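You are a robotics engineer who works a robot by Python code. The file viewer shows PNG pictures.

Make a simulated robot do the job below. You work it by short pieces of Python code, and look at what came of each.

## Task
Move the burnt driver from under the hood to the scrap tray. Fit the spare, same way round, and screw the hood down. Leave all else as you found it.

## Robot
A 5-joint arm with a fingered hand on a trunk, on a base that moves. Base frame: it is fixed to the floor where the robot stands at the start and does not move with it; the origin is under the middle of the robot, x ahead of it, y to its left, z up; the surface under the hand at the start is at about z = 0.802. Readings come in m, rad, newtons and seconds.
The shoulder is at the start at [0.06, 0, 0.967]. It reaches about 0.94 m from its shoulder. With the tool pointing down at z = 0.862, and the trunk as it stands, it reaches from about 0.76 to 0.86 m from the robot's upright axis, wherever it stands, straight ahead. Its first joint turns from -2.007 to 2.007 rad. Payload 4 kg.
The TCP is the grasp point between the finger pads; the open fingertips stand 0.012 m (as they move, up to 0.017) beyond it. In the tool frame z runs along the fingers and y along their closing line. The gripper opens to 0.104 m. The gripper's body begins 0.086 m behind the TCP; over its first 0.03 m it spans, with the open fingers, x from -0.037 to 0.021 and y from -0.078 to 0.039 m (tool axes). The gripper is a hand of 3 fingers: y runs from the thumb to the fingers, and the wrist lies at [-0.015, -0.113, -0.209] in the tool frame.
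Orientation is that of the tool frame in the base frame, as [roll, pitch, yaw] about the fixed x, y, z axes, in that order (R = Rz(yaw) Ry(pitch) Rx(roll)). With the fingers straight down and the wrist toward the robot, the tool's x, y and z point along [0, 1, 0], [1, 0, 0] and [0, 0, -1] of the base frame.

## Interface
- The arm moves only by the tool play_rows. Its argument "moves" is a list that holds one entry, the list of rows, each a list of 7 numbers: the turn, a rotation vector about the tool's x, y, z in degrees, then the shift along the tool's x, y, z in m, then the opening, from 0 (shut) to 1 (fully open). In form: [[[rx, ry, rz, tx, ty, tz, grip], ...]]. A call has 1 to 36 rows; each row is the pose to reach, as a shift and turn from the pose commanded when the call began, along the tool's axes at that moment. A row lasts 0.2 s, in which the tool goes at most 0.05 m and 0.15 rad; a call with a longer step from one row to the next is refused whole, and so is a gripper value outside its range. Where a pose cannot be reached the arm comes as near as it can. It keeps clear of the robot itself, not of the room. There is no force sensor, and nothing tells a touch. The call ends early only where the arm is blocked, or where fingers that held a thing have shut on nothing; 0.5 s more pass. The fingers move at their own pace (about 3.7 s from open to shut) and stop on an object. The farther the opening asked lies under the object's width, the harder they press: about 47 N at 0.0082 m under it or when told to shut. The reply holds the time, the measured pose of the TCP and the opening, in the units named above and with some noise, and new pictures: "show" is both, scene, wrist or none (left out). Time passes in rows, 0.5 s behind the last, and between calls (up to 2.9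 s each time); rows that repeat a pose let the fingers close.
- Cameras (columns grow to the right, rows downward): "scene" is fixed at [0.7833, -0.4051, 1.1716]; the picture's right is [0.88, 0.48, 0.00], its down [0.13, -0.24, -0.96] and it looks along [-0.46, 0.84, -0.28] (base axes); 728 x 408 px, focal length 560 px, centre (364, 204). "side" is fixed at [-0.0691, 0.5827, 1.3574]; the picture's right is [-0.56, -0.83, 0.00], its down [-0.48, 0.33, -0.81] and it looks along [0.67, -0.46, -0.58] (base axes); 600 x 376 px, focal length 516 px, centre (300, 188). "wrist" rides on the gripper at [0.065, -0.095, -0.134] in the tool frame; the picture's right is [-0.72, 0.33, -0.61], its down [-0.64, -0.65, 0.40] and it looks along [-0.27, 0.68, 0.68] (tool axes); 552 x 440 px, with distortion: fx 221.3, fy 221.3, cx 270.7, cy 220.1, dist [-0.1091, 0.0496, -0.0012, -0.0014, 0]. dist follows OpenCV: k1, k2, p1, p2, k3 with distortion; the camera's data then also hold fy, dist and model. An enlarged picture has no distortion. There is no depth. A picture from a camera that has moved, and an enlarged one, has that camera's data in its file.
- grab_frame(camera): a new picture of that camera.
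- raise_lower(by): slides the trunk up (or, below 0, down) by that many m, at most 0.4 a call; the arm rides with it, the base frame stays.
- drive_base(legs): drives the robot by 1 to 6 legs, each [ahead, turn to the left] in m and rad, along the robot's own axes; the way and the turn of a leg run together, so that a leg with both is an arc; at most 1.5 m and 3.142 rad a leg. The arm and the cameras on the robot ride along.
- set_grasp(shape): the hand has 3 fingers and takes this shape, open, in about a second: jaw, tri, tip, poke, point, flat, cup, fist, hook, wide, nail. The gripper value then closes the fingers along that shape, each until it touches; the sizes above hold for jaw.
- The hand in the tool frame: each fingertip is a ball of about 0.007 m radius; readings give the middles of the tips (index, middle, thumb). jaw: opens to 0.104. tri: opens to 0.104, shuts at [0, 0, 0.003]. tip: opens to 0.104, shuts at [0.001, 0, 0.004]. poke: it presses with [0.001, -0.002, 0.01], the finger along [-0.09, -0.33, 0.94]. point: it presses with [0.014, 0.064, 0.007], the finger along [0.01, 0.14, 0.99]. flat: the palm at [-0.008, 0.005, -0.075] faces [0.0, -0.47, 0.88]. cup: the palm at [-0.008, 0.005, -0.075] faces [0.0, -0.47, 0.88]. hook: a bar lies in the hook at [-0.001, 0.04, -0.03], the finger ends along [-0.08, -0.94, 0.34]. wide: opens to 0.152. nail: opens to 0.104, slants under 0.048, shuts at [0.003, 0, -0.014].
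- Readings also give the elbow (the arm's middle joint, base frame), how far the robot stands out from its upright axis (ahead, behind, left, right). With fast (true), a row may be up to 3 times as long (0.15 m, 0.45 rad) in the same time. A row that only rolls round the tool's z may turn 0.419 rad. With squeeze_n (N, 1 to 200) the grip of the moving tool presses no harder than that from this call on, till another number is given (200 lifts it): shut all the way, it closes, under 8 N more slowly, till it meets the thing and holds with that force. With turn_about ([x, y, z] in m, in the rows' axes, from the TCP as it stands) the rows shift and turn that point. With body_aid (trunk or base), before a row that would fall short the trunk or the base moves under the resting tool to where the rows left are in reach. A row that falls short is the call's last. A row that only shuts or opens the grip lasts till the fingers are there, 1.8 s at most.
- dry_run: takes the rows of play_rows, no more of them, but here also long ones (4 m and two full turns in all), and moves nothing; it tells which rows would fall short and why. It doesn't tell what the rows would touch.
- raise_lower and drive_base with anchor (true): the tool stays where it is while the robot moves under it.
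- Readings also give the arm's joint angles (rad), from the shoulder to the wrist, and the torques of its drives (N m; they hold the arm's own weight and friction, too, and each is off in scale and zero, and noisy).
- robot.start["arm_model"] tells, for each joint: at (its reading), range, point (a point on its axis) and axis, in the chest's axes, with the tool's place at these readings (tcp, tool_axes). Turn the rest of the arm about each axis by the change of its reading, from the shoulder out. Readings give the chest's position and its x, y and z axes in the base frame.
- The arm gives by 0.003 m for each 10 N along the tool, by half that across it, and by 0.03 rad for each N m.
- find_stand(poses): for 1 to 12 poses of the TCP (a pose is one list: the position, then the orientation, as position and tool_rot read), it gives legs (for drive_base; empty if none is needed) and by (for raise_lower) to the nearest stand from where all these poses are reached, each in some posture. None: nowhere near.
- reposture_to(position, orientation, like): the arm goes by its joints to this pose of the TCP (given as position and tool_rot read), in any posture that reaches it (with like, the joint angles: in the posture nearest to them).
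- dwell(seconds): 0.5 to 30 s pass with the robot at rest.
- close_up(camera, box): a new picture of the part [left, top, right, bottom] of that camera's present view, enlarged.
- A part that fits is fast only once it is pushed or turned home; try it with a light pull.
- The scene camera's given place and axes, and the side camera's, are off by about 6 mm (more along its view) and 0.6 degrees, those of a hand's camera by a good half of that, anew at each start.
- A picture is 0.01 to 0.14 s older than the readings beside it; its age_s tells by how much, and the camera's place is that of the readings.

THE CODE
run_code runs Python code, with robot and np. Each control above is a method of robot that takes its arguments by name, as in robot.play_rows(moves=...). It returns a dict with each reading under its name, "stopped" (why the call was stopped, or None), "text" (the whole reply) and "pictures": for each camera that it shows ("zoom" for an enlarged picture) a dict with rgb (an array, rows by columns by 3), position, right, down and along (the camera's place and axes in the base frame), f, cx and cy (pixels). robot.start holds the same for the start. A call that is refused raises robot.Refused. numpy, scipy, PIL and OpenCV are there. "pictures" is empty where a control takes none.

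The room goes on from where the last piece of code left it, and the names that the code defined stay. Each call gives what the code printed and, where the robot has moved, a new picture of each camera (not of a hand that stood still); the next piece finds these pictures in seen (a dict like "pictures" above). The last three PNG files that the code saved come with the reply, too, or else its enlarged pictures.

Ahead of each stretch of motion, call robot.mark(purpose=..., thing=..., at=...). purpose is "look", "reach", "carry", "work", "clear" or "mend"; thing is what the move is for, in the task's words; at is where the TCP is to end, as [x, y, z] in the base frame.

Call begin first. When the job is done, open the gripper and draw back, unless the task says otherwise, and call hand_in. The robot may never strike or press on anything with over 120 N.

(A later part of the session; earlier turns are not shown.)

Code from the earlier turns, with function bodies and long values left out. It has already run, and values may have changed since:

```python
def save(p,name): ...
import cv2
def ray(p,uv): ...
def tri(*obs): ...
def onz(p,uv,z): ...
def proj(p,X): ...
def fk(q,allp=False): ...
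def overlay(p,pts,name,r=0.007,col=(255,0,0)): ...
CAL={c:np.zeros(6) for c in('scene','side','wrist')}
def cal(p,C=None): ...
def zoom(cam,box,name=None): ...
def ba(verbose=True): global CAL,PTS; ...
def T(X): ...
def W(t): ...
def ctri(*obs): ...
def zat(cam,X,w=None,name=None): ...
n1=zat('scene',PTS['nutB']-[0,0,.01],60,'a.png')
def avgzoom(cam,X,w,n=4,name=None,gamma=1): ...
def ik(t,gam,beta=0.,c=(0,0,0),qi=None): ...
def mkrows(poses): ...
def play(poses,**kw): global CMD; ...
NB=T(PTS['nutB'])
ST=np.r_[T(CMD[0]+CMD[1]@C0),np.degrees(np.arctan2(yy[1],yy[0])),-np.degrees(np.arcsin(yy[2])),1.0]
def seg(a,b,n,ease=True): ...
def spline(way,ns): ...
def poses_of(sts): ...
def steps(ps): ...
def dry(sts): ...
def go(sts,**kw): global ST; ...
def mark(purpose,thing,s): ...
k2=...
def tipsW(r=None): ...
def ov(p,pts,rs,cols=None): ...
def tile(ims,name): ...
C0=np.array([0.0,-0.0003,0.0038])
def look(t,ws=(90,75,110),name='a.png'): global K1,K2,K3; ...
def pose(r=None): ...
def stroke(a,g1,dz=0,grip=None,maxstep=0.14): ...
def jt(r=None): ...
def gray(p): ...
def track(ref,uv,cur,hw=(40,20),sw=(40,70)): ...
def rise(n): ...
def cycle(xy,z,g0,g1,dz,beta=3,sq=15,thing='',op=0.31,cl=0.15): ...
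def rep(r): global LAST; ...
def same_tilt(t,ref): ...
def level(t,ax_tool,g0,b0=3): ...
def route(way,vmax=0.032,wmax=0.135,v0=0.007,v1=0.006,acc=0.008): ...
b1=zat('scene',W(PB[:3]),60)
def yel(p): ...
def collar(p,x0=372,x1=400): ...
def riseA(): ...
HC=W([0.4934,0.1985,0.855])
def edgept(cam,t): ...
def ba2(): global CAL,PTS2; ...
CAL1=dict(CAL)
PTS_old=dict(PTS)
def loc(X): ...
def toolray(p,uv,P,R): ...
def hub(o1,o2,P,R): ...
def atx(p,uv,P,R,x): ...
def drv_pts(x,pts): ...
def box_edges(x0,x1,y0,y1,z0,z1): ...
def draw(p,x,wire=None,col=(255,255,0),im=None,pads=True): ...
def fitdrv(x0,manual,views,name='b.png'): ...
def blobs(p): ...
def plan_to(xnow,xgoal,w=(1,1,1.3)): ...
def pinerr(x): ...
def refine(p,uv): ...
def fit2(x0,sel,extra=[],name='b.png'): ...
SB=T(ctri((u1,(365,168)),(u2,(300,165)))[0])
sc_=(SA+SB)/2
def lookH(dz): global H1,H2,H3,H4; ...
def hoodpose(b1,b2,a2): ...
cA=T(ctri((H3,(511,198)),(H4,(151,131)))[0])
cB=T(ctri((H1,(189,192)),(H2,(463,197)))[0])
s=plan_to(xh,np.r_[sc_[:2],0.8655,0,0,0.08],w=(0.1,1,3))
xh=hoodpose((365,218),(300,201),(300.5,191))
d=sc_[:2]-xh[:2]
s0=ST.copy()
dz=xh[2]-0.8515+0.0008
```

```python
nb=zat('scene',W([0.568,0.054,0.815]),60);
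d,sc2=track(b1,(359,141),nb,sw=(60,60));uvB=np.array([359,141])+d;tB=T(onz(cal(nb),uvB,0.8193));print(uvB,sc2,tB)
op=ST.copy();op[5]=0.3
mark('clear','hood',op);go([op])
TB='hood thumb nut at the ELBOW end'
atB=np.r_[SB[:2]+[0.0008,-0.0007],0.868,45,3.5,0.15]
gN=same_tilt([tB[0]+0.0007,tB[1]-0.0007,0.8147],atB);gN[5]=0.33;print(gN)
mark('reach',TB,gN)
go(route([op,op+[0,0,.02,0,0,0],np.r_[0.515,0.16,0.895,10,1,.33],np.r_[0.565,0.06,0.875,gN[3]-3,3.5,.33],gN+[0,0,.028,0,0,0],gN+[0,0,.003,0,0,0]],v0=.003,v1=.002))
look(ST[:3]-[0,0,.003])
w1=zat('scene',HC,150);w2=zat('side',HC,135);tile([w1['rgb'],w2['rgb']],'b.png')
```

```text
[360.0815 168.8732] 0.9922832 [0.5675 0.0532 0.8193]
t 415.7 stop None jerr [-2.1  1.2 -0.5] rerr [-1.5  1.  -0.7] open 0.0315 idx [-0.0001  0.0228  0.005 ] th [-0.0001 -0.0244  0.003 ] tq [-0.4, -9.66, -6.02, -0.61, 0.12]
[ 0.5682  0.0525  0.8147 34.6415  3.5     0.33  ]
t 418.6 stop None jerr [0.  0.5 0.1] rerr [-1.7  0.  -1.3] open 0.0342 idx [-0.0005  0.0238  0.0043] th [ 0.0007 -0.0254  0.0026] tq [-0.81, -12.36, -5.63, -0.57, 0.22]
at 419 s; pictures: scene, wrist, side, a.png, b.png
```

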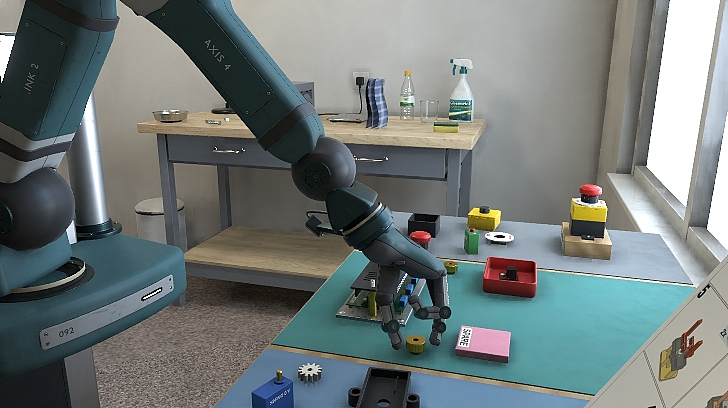

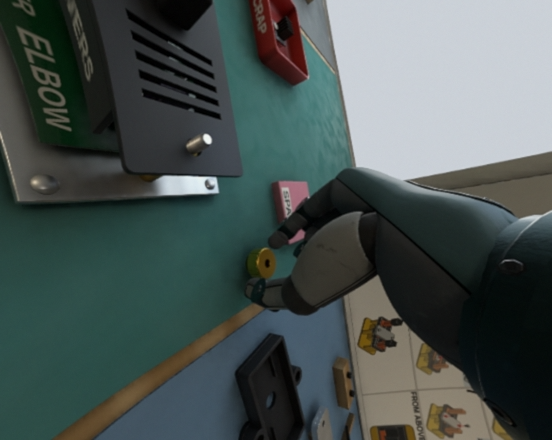

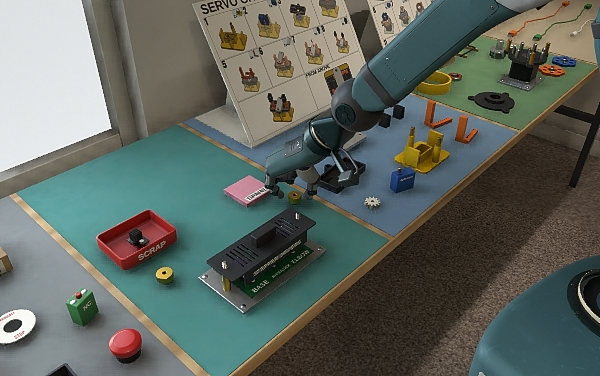

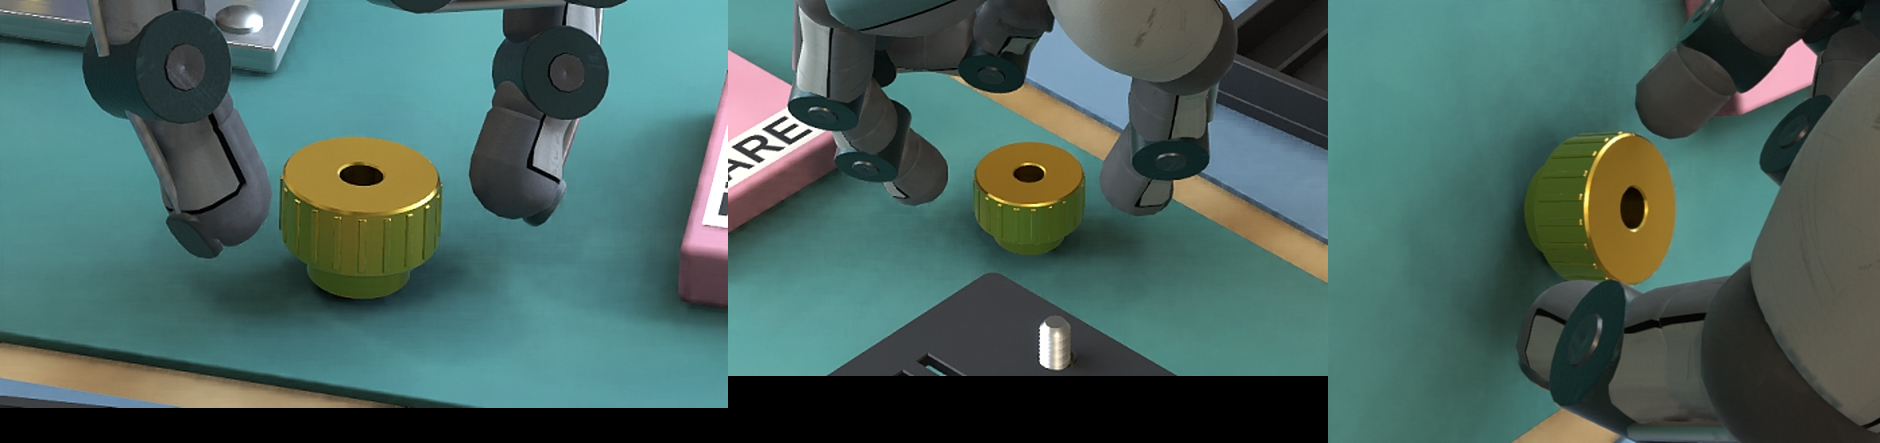

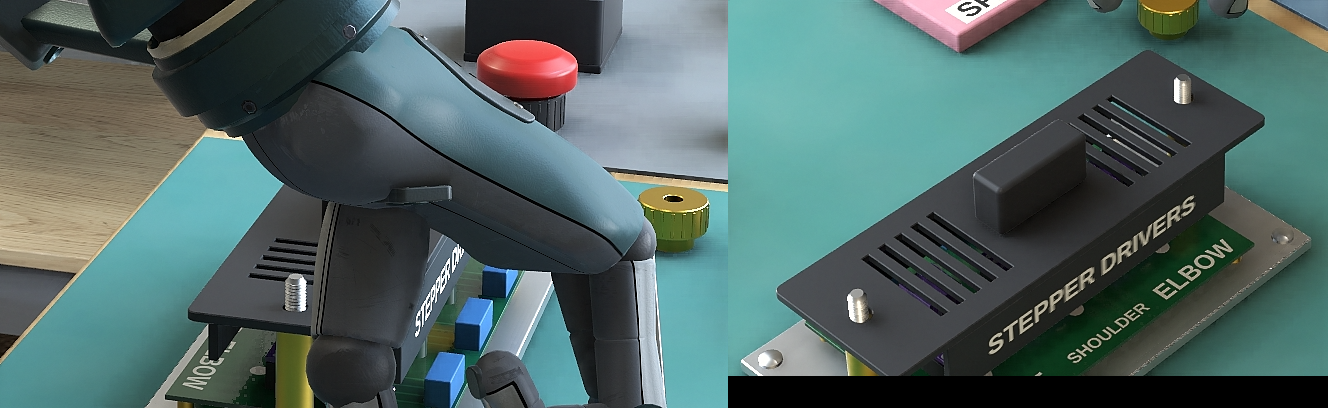

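```python
tB=T(ctri((K1,(361,173.5)),(K2,(300.5,173)))[0]);mid=(T(ctri((K1,(515,175)),(K2,(189,174)))[0])+T(ctri((K1,(222,200)),(K2,(407,181)))[0]))/2;fkm=T(jt()[0]+jt()[1]@C0);print(tB,mid,fkm)
est=(mid+fkm)/2
gN=np.r_[ST[:2]+tB[:2]-est[:2],0.8148,ST[3:]];cN=np.r_[gN[:5],0.15];print(gN)
go([gN,gN,cN],squeeze_n=8)
# nut bottom is 0.0126 under the commanded pinch height
preN=same_tilt([SB[0]+gN[0]-tB[0]+0.0006,SB[1]+gN[1]-tB[1]-0.0003,SB[2]+0.0126+0.004],cN)
mark('carry',TB,preN-[0,0,.009,0,0,0])
way=[cN,cN+[0,0,.035,0,0,0],same_tilt([0.555,0.066,0.878],cN),same_tilt([0.50,0.117,0.887],cN),preN]
go([same_tilt(s[:3],cN) for s in route(way,v0=.003,v1=.002,acc=.006)]);look([*SB[:2],0.870],(70,55,100))
```

```text
[0.5676 0.053  0.8195] [0.569  0.0527 0.8175] [0.5683 0.0531 0.8178]
[ 0.5672  0.0527  0.8148 34.6415  3.5     0.33  ]
t 420.4 stop None jerr [-0.7  0.7 -0.3] rerr [-0.9 -0.5 -0.2] open 0.0206 idx [0.0011 0.0162 0.0045] th [ 0.0003 -0.0177  0.0033] tq [-0.67, -12.72, -5.58, -0.51, 0.09]
t 423.0 stop None jerr [-1.3  0.9 -0.9] rerr [-0.8  1.3 -1.4] open 0.0195 idx [0.0003 0.0154 0.0033] th [ 0.0003 -0.0177  0.0033] tq [-0.36, -9.3, -6.7, -0.54, 0.08]
at 423 s; pictures: scene, wrist, side, a.png
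```

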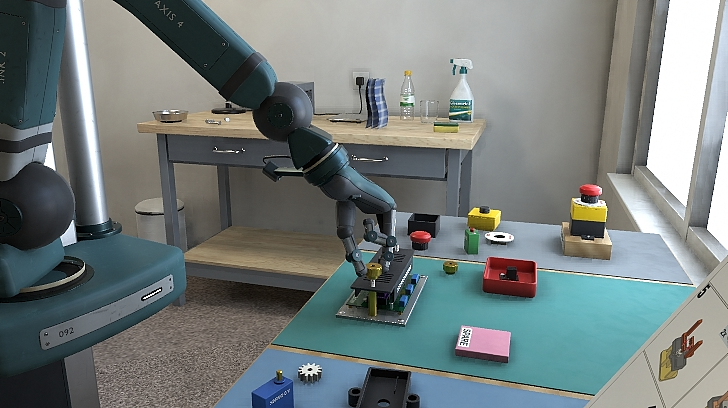

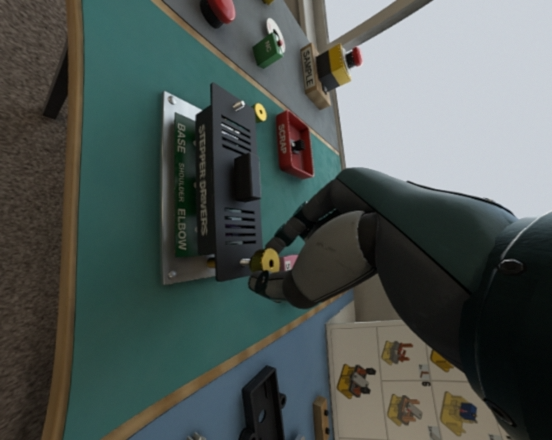

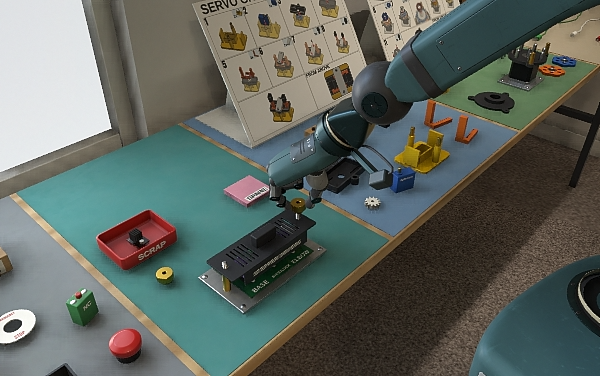

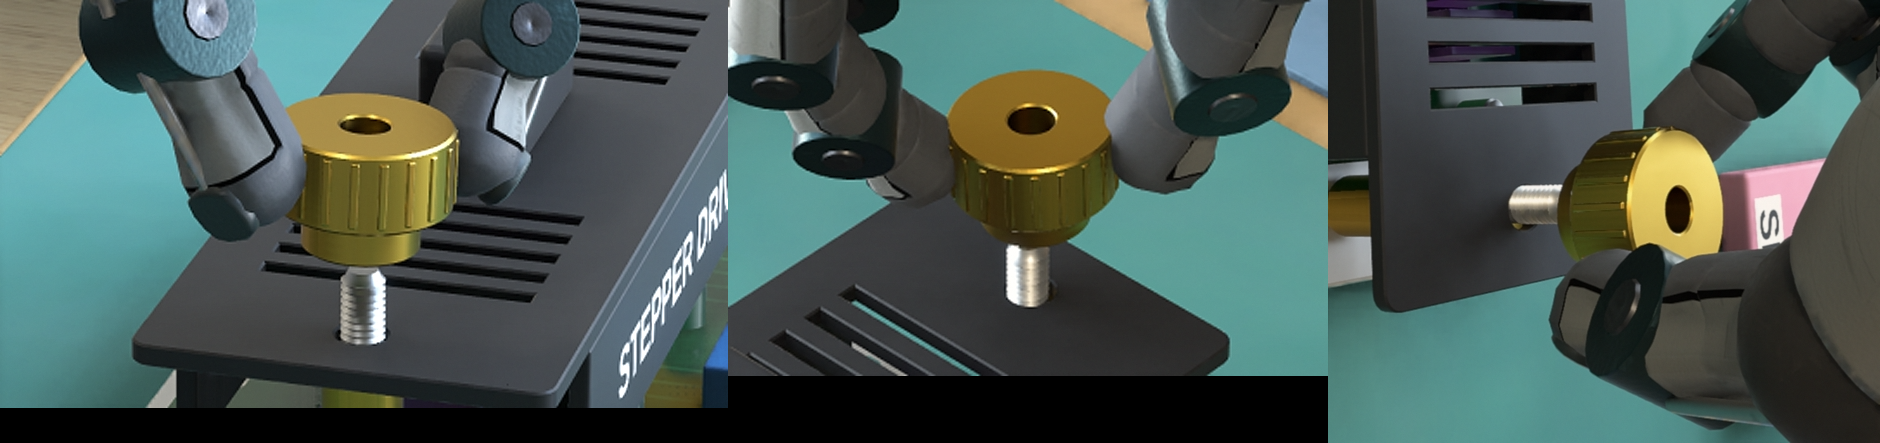

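```python
tp_=T(ctri((K1,(365,124)),(K2,(303.5,119)))[0]);print(tp_,tp_[:2]-SB[:2])
def circ(r,z,n=24):
    a=np.linspace(0,2*np.pi,n+1);P=np.c_[r*np.cos(a),r*np.sin(a),z+0*a];return list(zip(P[:-1],P[1:]))
NW=circ(.012,0)+circ(.0033,0)+circ(.0078,-.017)
tile([draw(k,np.r_[tp_,0,0,0],NW,(255,0,0),pads=False) for k in(K1,K2)],'b.png')
s0=ST.copy();s0[:2]+=SB[:2]-tp_[:2];dz=tp_[2]-0.8727+0.0006;print(s0-ST,dz)
assert np.abs(s0-ST).max()<0.0015
go([s0-[0,0,z,0,0,0] for z in(.001,.0025,.004,.006,dz-.001,dz)]);look([*SB[:2],0.866],(70,55,100))
CALN=dict(CAL)
def oldcal(f,*a):
    global CAL
    CAL=CAL1
    try: return f(*a)
    finally: CAL=CALN
o=oldcal(rise,'B')
```

```text
[0.4921 0.1242 0.8817] [ 0.0003 -0.0009]
[-0.0003  0.0009  0.      0.      0.      0.    ] 0.0095505933657682
t 424.4 stop None jerr [-1.   1.1  0.4] rerr [-1.   1.1 -0.6] open 0.0193 idx [0.0003 0.0154 0.0033] th [ 0.0003 -0.0177  0.0033] tq [-0.73, -9.87, -5.67, -0.49, 0.15]
  nut B rise mm 4.19 side mm 0.02 match 0.96
at 424 s; pictures: scene, wrist, side, b.png, a.png
```

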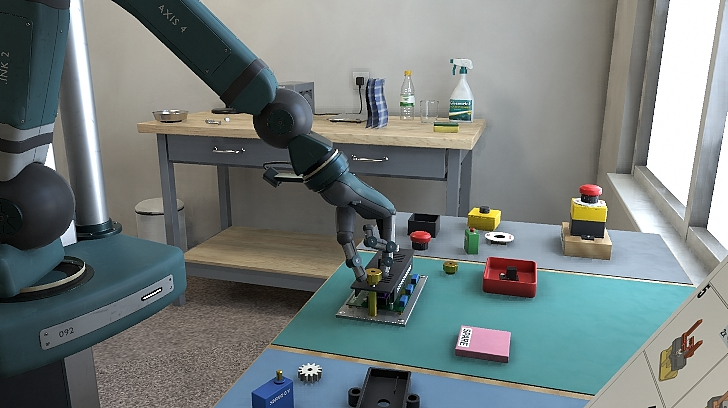

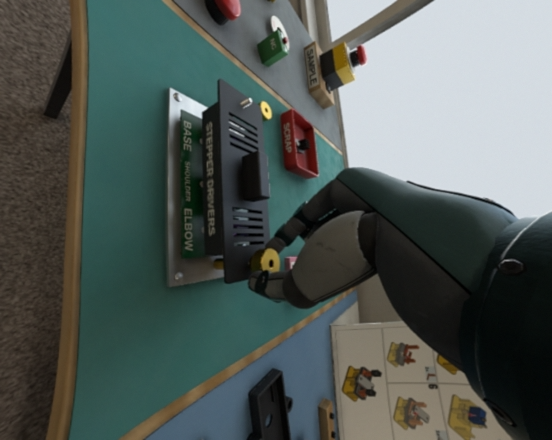

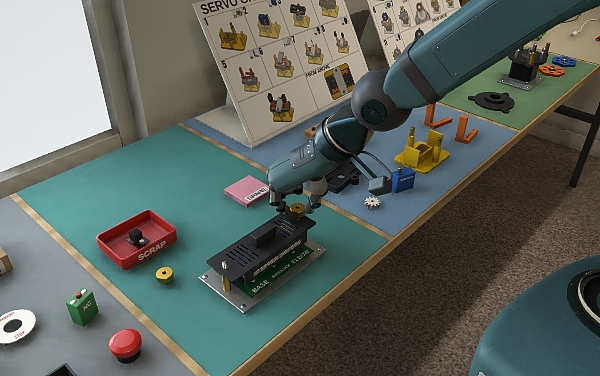

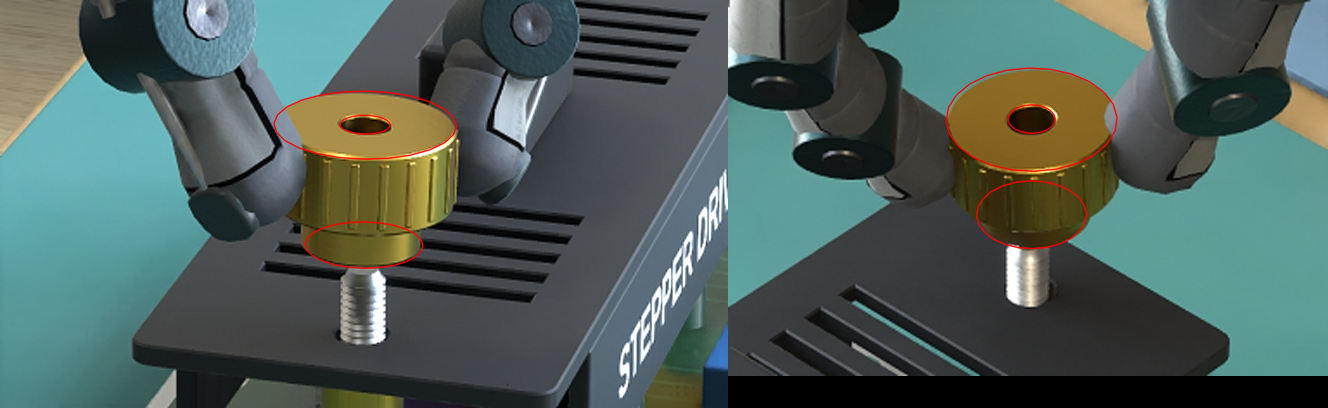

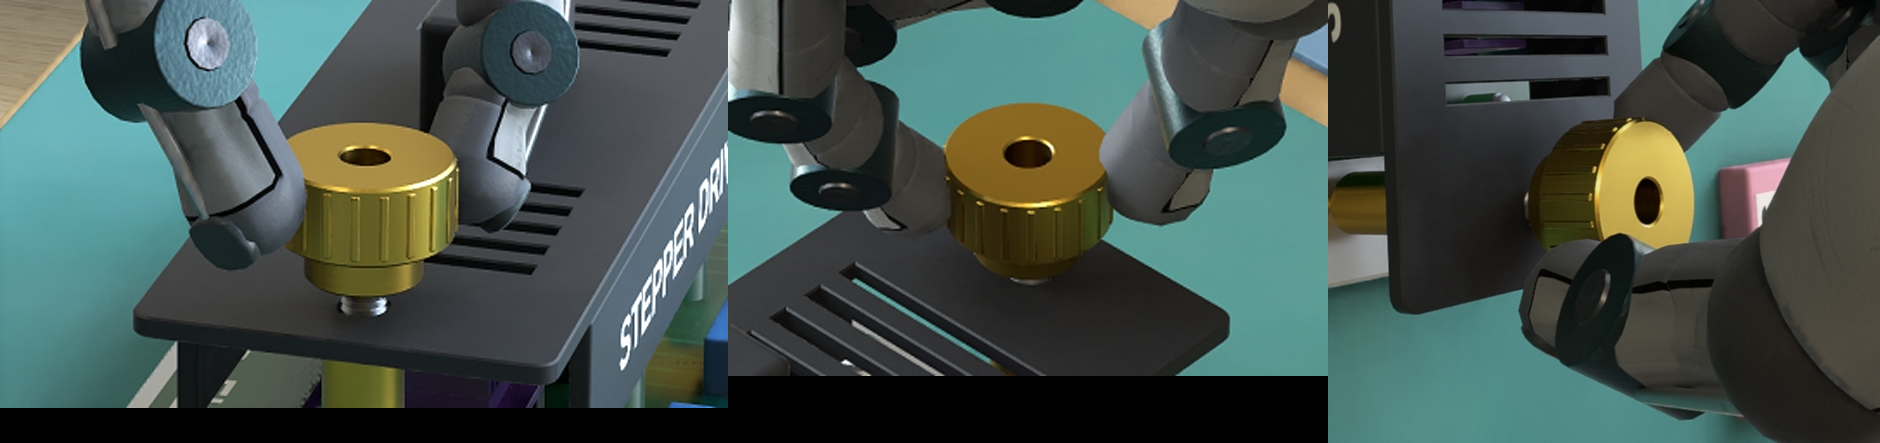

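```python
a=ST-[0,0,0.0008,0,0,0]
sw=stroke(a,-26,-0.0004,maxstep=0.12);mark('work',TB,sw[-1])
go([a]+sw,squeeze_n=5);look([*SB[:2],0.866],(70,55,100))
tile([draw(k,np.r_[SB[:2],0.8727,0,0,0],NW,(255,0,0),pads=False) for k in(K1,K2)],'b.png')
```

```text
t 428.0 stop None jerr [-0.9  0.5  0.5] rerr [-1.2  0.2 -0.4] open 0.0198 idx [0.0013 0.0162 0.0034] th [ 0.001  -0.018   0.0028] tq [-0.16, -7.66, -5.33, -0.54, 0.09]
at 428 s; pictures: scene, wrist, side, a.png, b.png
```

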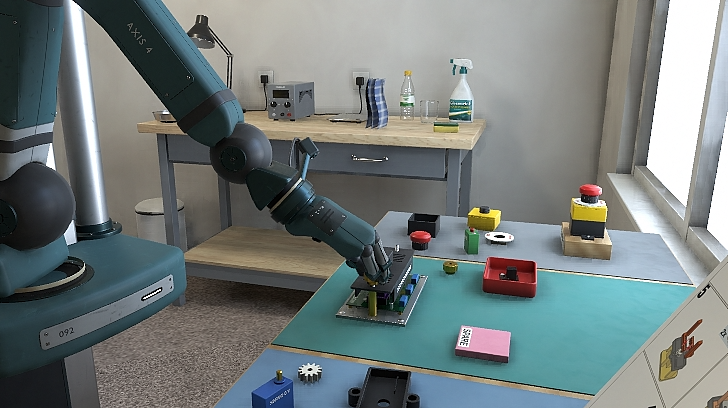

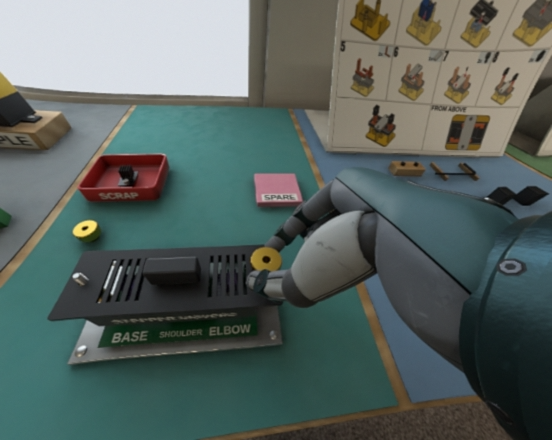

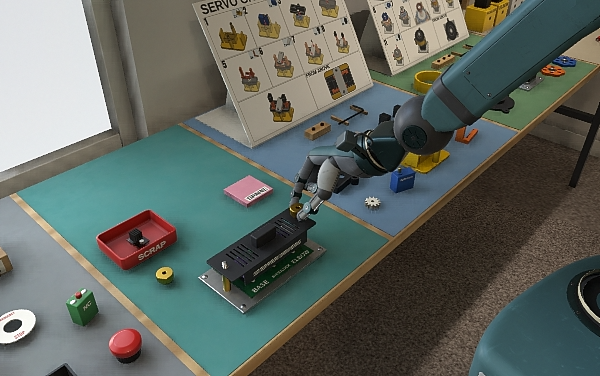

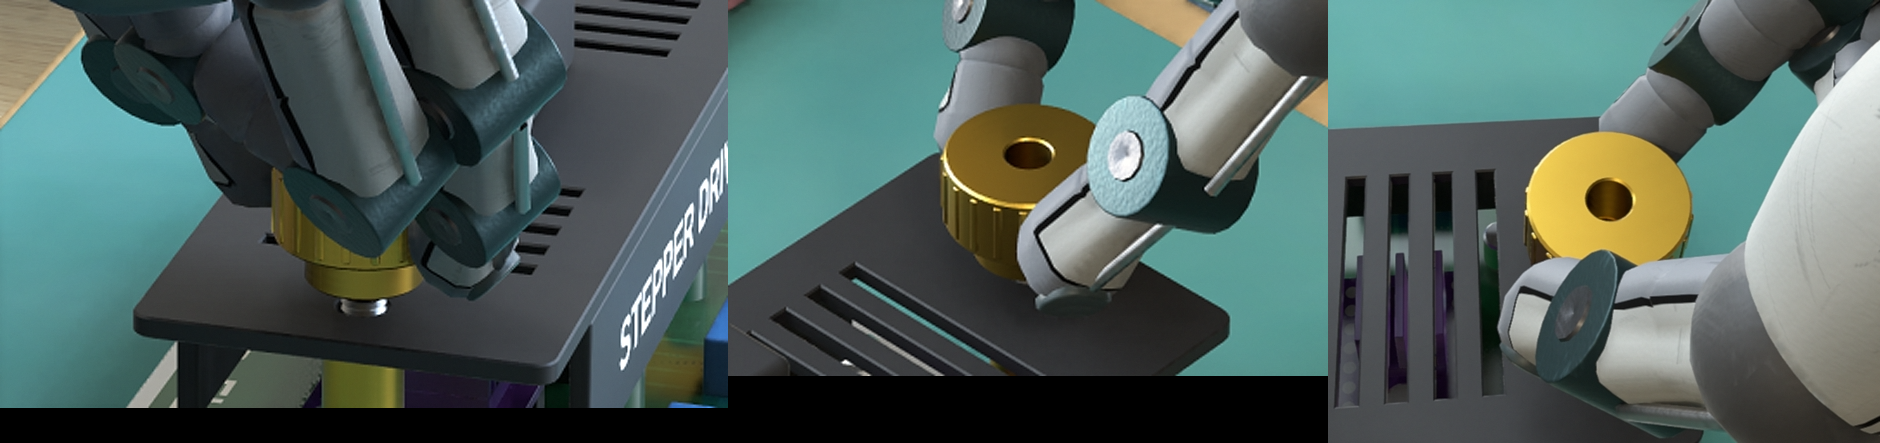

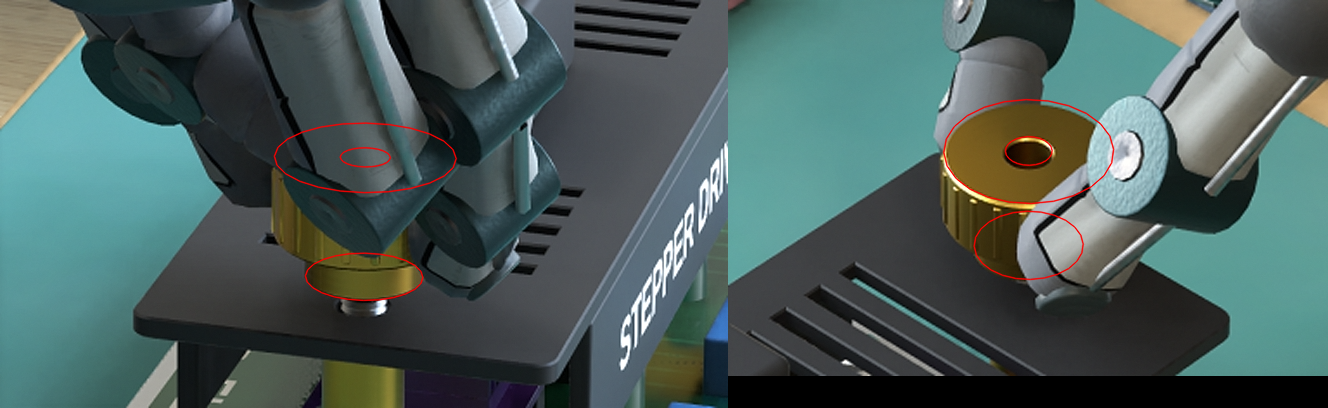

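```python
def collar_y(p,x0,x1,y0,y1):
    Y=yel(p);ys=[]
    for x in range(x0,x1):
        col=Y[y0:y1+10,x];i=np.where(col[:-10]>22)[0].max();hi=np.median(col[i-8:i-3]);lo=np.median(col[i+4:i+8]);th=(hi+lo)/2
        j=i-8+np.where(col[i-8:i+6]>th)[0].max();ys.append(y0+j+(col[j]-th)/(col[j]-col[j+1]))
    return np.median(ys)
def _hB():
    cur=zat('scene',PTS_old['nutB']-[0,0,.01],60);c=cal(n1);X=PTS_old['nutB'];k=(proj(c,X+[0,0,.001])-proj(c,X))[1]
    h1_=(collar_y(cur,345,385,180,305)-collar_y(n1,345,385,180,305))/k
    cs=zat('side',W(np.r_[NB[:2],0.88]),90);c=cal(k2);uv=proj(c,X);d,s=track(k2,uv-[3,0],cs,hw=(17,14),sw=(15,30));k=(proj(c,X+[0,0,.001])-uv)[1]
    print('  nut B height scene %.2f side %.2f (dx %.1f px, match %.2f)'%(h1_,d[1]/k,d[0],s));return h1_,d[1]/k,cur,cs
o=oldcal(_hB);hB=o[0]
xyB=np.array([0.4925,0.1245])
for i in range(5):
    r=cycle(xyB,0.8642+hB/1000,60,-27,-0.0005,beta=4,sq=8,thing=TB)
    o=oldcal(_hB);d=hB-o[0];hB=o[0]
    if r['stopped'] or abs(d-0.22)>0.13: break
look([*SB[:2],0.866],(70,55,100))
```

```text
nut B height scene 3.80 side 3.81 (dx 0.1 px, match 0.94)
t 436.8 stop None jerr [-2.   0.7 -0.8] rerr [-1.7  1.2  0. ] open 0.0198 idx [0.0013 0.0162 0.0034] th [ 0.001  -0.018   0.0028] tq [1.37, -8.3, -6.27, -0.98, 0.21]
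  nut B height scene 3.60 side 3.59 (dx 0.2 px, match 0.92)
t 445.7 stop None jerr [-1.8  0.7 -0.7] rerr [-1.4  1.4  0.1] open 0.0205 idx [-0.0006  0.016   0.0045] th [ 0.     -0.0186  0.0031] tq [0.91, -8.05, -6.33, -0.95, 0.11]
  nut B height scene 3.42 side 3.42 (dx -0.2 px, match 0.93)
t 454.5 stop None jerr [-1.6  0.8  0. ] rerr [-1.3  1.6  0.6] open 0.0203 idx [-0.0006  0.016   0.0045] th [-0.0014 -0.0175  0.003 ] tq [-0.21, -8.34, -6.53, -0.86, 0.19]
  nut B height scene 3.16 side 3.18 (dx -0.0 px, match 0.94)
t 463.3 stop None jerr [-1.6  0.8 -0.2] rerr [-1.6  2.  -1.5] open 0.0233 idx [0.0011 0.0167 0.0038] th [ 0.0002 -0.0183  0.0015] tq [0.17, -8.24, -5.85, -0.63, 0.06]
  nut B height scene 2.97 side 2.99 (dx 0.2 px, match 0.91)
t 472.2 stop None jerr [-1.1  0.9  0.6] rerr [-0.2  0.8  0. ] open 0.0183 idx [-0.0004  0.0143  0.0043] th [ 0.0001 -0.0186  0.0032] tq [0.29, -7.93, -5.55, -0.62, 0.08]
  nut B height scene 2.72 side 2.75 (dx 0.4 px, match 0.89)
at 472 s; pictures: scene, wrist, side, a.png
```

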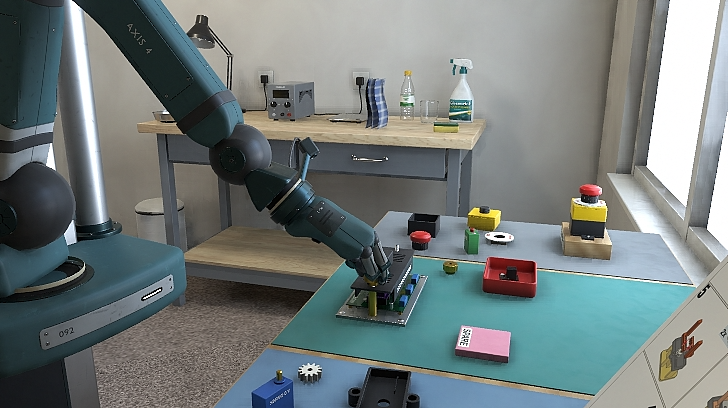

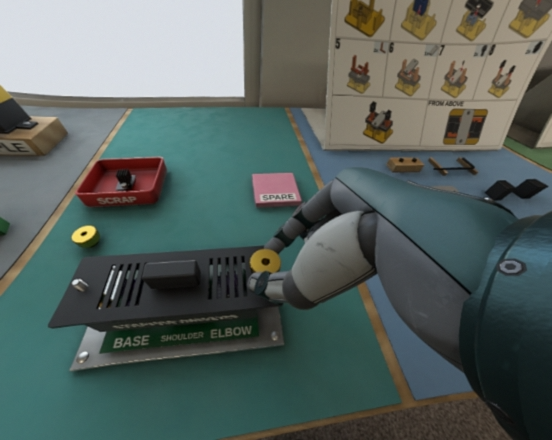

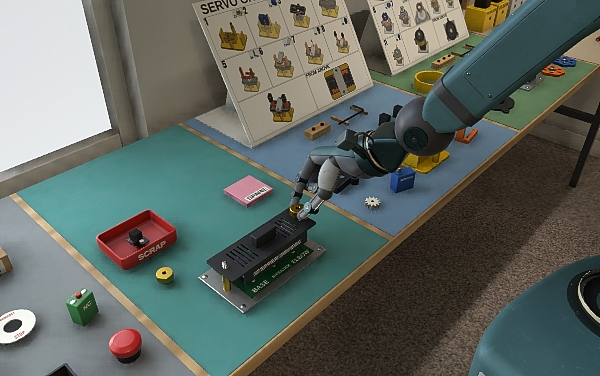

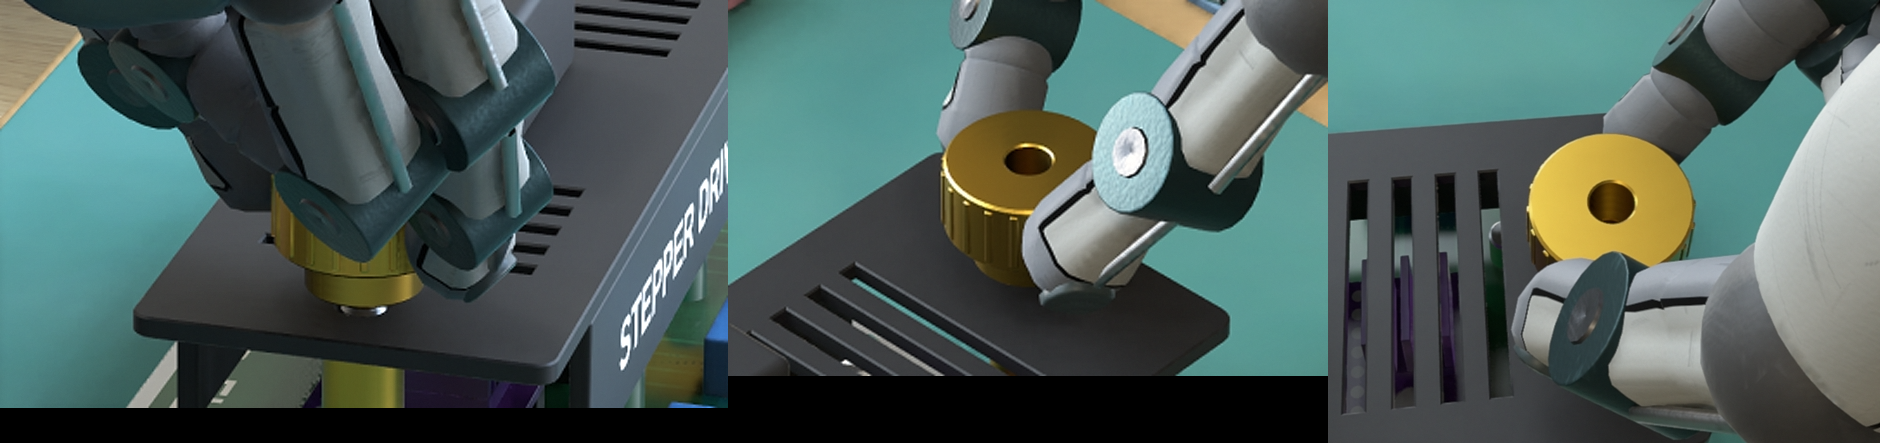

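```python
xyB=np.array([0.4922,0.1246])
for i in range(13):
    if hB<0.27: break
    r=cycle(xyB,0.8643+hB/1000,60,-27,-0.0004,beta=3.5,sq=8,thing=TB)
    o=oldcal(_hB);h=(o[0]+o[1])/2;d=hB-h;hB=h
    if r['stopped'] or abs(d-0.22)>0.13: break
look([*SB[:2],0.866],(70,55,100))
```

```text
t 481.1 stop None jerr [-1.  -0.2  0.4] rerr [-0.4  0.4 -0.2] open 0.0207 idx [-0.0004  0.0143  0.0043] th [ 0.0009 -0.0178  0.0033] tq [0.96, -7.77, -5.6, -0.54, 0.03]
  nut B height scene 2.56 side 2.57 (dx -0.1 px, match 0.93)
t 490.1 stop None jerr [-1.2  0.7  0.5] rerr [-2.8  0.8 -0.2] open 0.0204 idx [0.0009 0.0166 0.0031] th [ 0.0009 -0.0178  0.0033] tq [1.31, -9.03, -5.79, -0.78, 0.09]
  nut B height scene 2.34 side 2.32 (dx -0.0 px, match 0.94)
t 499.2 stop None jerr [-1.1  0.7  0.1] rerr [-2.5  0.7 -0.1] open 0.0214 idx [-0.0002  0.0161  0.0041] th [ 0.0002 -0.0186  0.0023] tq [1.16, -7.79, -5.52, -0.66, 0.0]
  nut B height scene 2.15 side 2.16 (dx 0.4 px, match 0.90)
t 508.3 stop None jerr [-1.9  0.5 -0.4] rerr [-2.5  0.5  0.1] open 0.0183 idx [0.0006 0.0161 0.0035] th [ 0.001  -0.0174  0.0028] tq [1.25, -8.19, -5.77, -0.85, 0.15]
  nut B height scene 1.92 side 1.92 (dx -0.3 px, match 0.91)
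t 517.1 stop None jerr [-1.2  0.7 -0.2] rerr [-2.5  1.   0.3] open 0.0185 idx [-0.0005  0.0157  0.0033] th [ 0.0002 -0.0181  0.0028] tq [0.72, -7.96, -6.28, -1.07, 0.22]
  nut B height scene 1.72 side 1.72 (dx -0.1 px, match 0.95)
t 525.9 stop None jerr [-1.2  0.7 -0. ] rerr [-2.2  1.   0.1] open 0.0194 idx [0.0008 0.0162 0.0042] th [ 0.001  -0.018   0.0027] tq [0.48, -8.59, -6.61, -0.91, 0.26]
  nut B height scene 1.52 side 1.47 (dx 0.0 px, match 0.95)
t 534.9 stop None jerr [-1.8  0.6 -0.3] rerr [-1.9  0.5  0.3] open 0.0211 idx [0.0004 0.0172 0.0022] th [ 0.0001 -0.0173  0.003 ] tq [0.94, -8.56, -5.93, -0.99, 0.14]
  nut B height scene 1.35 side 1.34 (dx -0.3 px, match 0.91)
t 544.0 stop None jerr [-1.   0.7  0.6] rerr [-1.2  1.2  0.2] open 0.0223 idx [0.0002 0.0159 0.0027] th [ 0.0001 -0.0173  0.003 ] tq [1.37, -8.21, -5.46, -0.84, 0.04]
  nut B height scene 1.13 side 1.09 (dx -0.2 px, match 0.93)
t 553.0 stop None jerr [-1.2  0.7  0.6] rerr [-0.9  1.   0.2] open 0.0181 idx [-0.0002  0.0161  0.0038] th [ 0.0001 -0.0173  0.003 ] tq [-0.67, -7.98, -4.27, -0.26, 0.06]
  nut B height scene 0.95 side 0.88 (dx 0.0 px, match 0.94)
t 562.1 stop None jerr [-1.7  0.5 -0.4] rerr [-1.3  0.7  0.1] open 0.0218 idx [-0.0001  0.0161  0.0034] th [ 0.0014 -0.0177  0.0022] tq [0.93, -7.73, -5.48, -0.73, 0.09]
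  nut B height scene 0.71 side 0.65 (dx 0.1 px, match 0.92)
t 571.2 stop None jerr [-0.8  0.8 -0.4] rerr [-1.3  2.7 -1.3] open 0.0207 idx [0.0004 0.0161 0.0038] th [-0.0009 -0.0184  0.0033] tq [0.94, -7.45, -6.02, -0.73, 0.12]
  nut B height scene 0.52 side 0.48 (dx -0.3 px, match 0.91)
t 580.3 stop None jerr [-1.1  0.7 -0.5] rerr [-1.5  2.2 -1.3] open 0.0189 idx [0.0004 0.0161 0.0038] th [ 0.0009 -0.0176  0.0034] tq [0.91, -7.81, -6.08, -0.77, 0.13]
  nut B height scene 0.28 side 0.24 (dx -0.1 px, match 0.93)
at 580 s; pictures: scene, wrist, side, a.png
```

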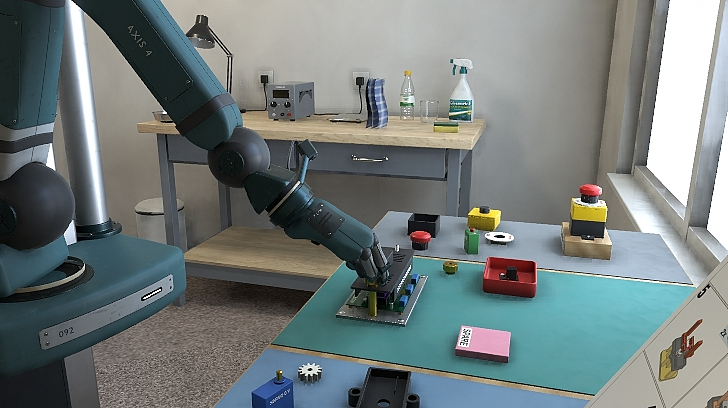

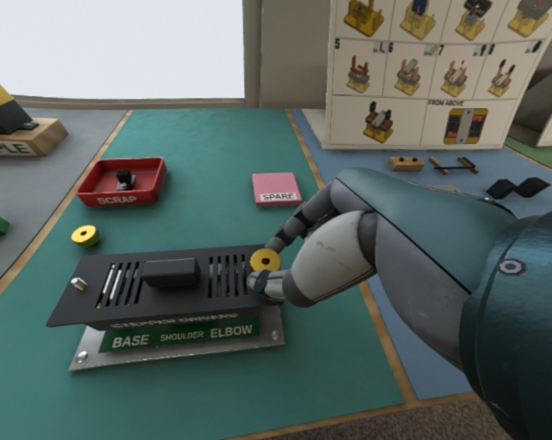

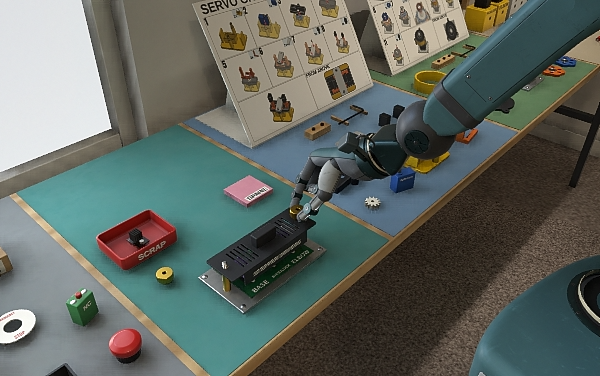

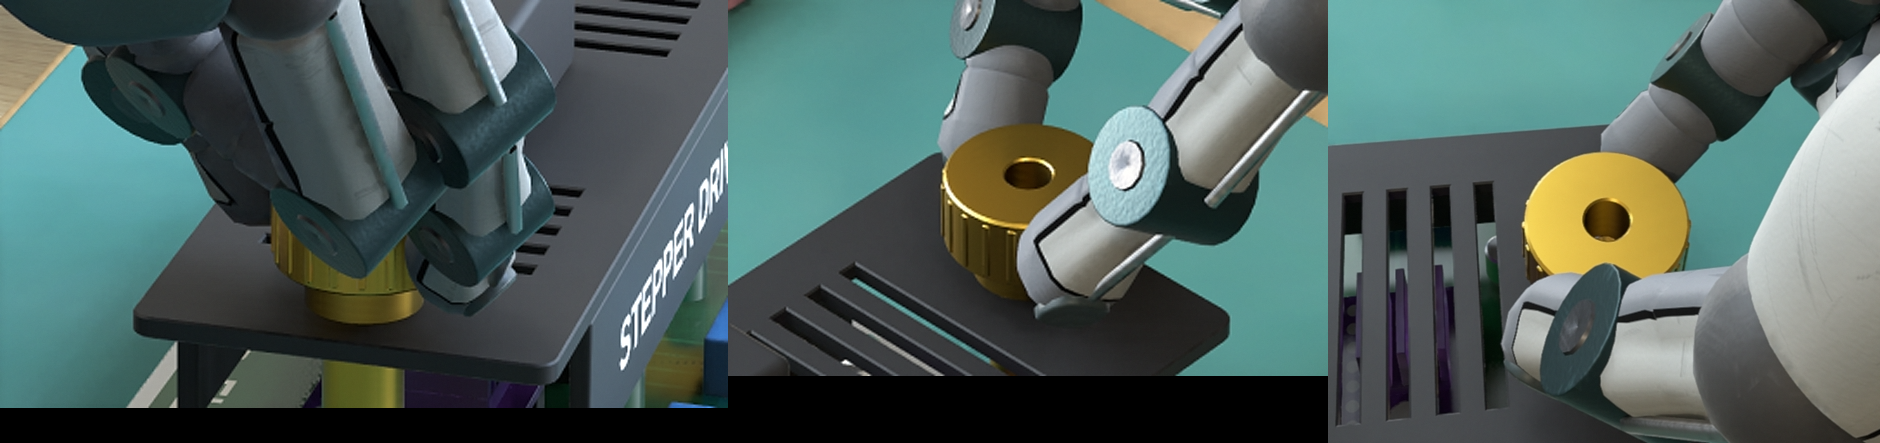

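```python
r=cycle(xyB,0.8643+hB/1000,60,-27,-0.0003,beta=3.5,sq=12,thing=TB)
o=oldcal(_hB);hB=(o[0]+o[1])/2
a=ST.copy();a[5]=0.31;back=stroke(a,50,0.8643-a[2]);cF=back[-1].copy();cF[5]=0.15
go([a]+back+[cF],squeeze_n=18)
ims=[oldcal(rise,'B')[3]]
go(stroke(ST,25,0,maxstep=0.09));ims.append(oldcal(rise,'B')[3])
tile([cv2.resize(np.asarray(x['rgb'])[60:310,230:500],None,fx=2.2,fy=2.2,interpolation=cv2.INTER_CUBIC) for x in[n1]+ims],'a.png')
```

```text
t 589.3 stop None jerr [-0.8  0.8  0.7] rerr [-1.8  3.  -1.1] open 0.0217 idx [0.0016 0.0158 0.0034] th [ 0.0001 -0.017   0.0027] tq [0.75, -8.5, -6.3, -1.18, 0.26]
  nut B height scene 0.02 side -0.02 (dx -0.0 px, match 0.93)
t 595.0 stop None jerr [-0.9  0.7  0.3] rerr [-0.5  0.4  0.7] open 0.0197 idx [0.002  0.0163 0.0036] th [ 0.0001 -0.017   0.0027] tq [-1.81, -9.07, -5.41, -0.46, 0.22]
  nut B rise mm 0.02 side mm -0.02 match 0.98
t 597.1 stop None jerr [-1.1  1.2 -0.1] rerr [-2.6  0.7 -1. ] open 0.0191 idx [0.0021 0.0143 0.0035] th [ 0.0001 -0.017   0.0027] tq [-0.06, -9.42, -6.14, -0.49, 0.15]
  nut B rise mm 0.00 side mm -0.04 match 0.97
at 597 s; pictures: scene, wrist, side, a.png
```

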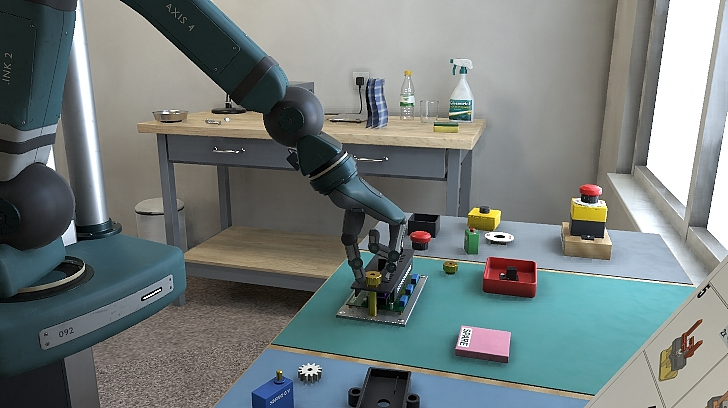

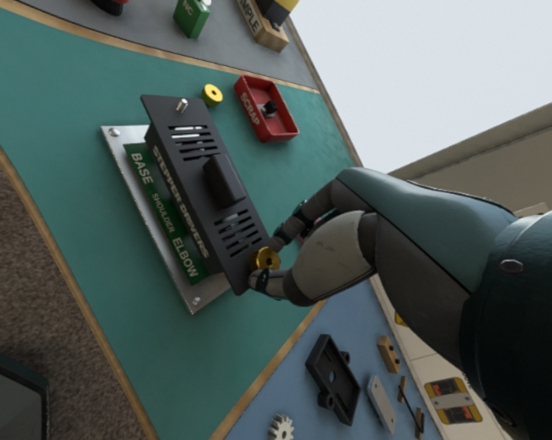

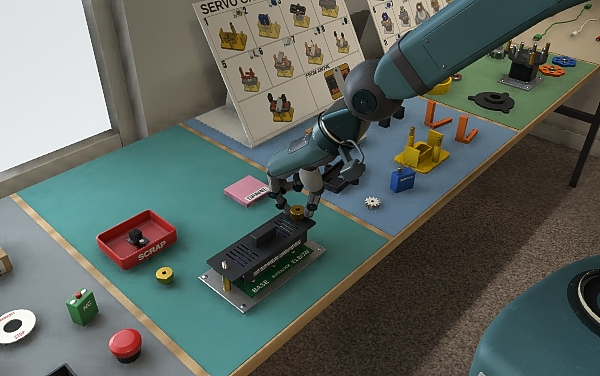

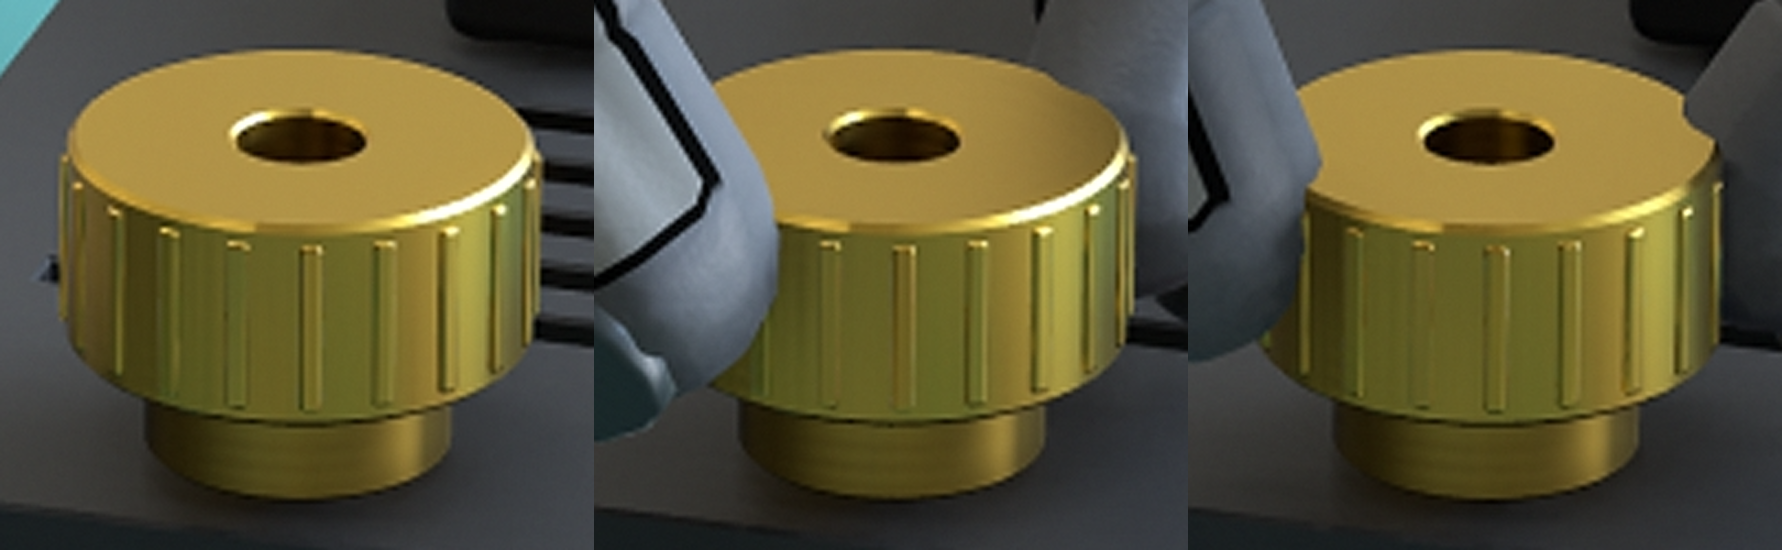

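```python
go(stroke(ST,15,0,maxstep=0.09));ims.append(oldcal(rise,'B')[3])
tile([cv2.resize(np.asarray(x['rgb'])[60:310,230:500],None,fx=2.2,fy=2.2,interpolation=cv2.INTER_CUBIC) for x in ims],'a.png')
v1=zat('scene',W([0.575,0.322,0.815]),60);v2=zat('side',W([0.575,0.322,0.815]),60);tile([v1['rgb'],v2['rgb']],'b.png')
```

```text
t 598.3 stop None jerr [-1.7  0.6  0.2] rerr [-1.3  1.1 -0.8] open 0.0192 idx [0.0004 0.0159 0.0036] th [ 0.0007 -0.016   0.0039] tq [-0.98, -9.59, -6.36, -0.56, 0.25]
  nut B rise mm -0.04 side mm -0.01 match 0.97
at 598 s; pictures: scene, wrist, side, a.png, b.png
```

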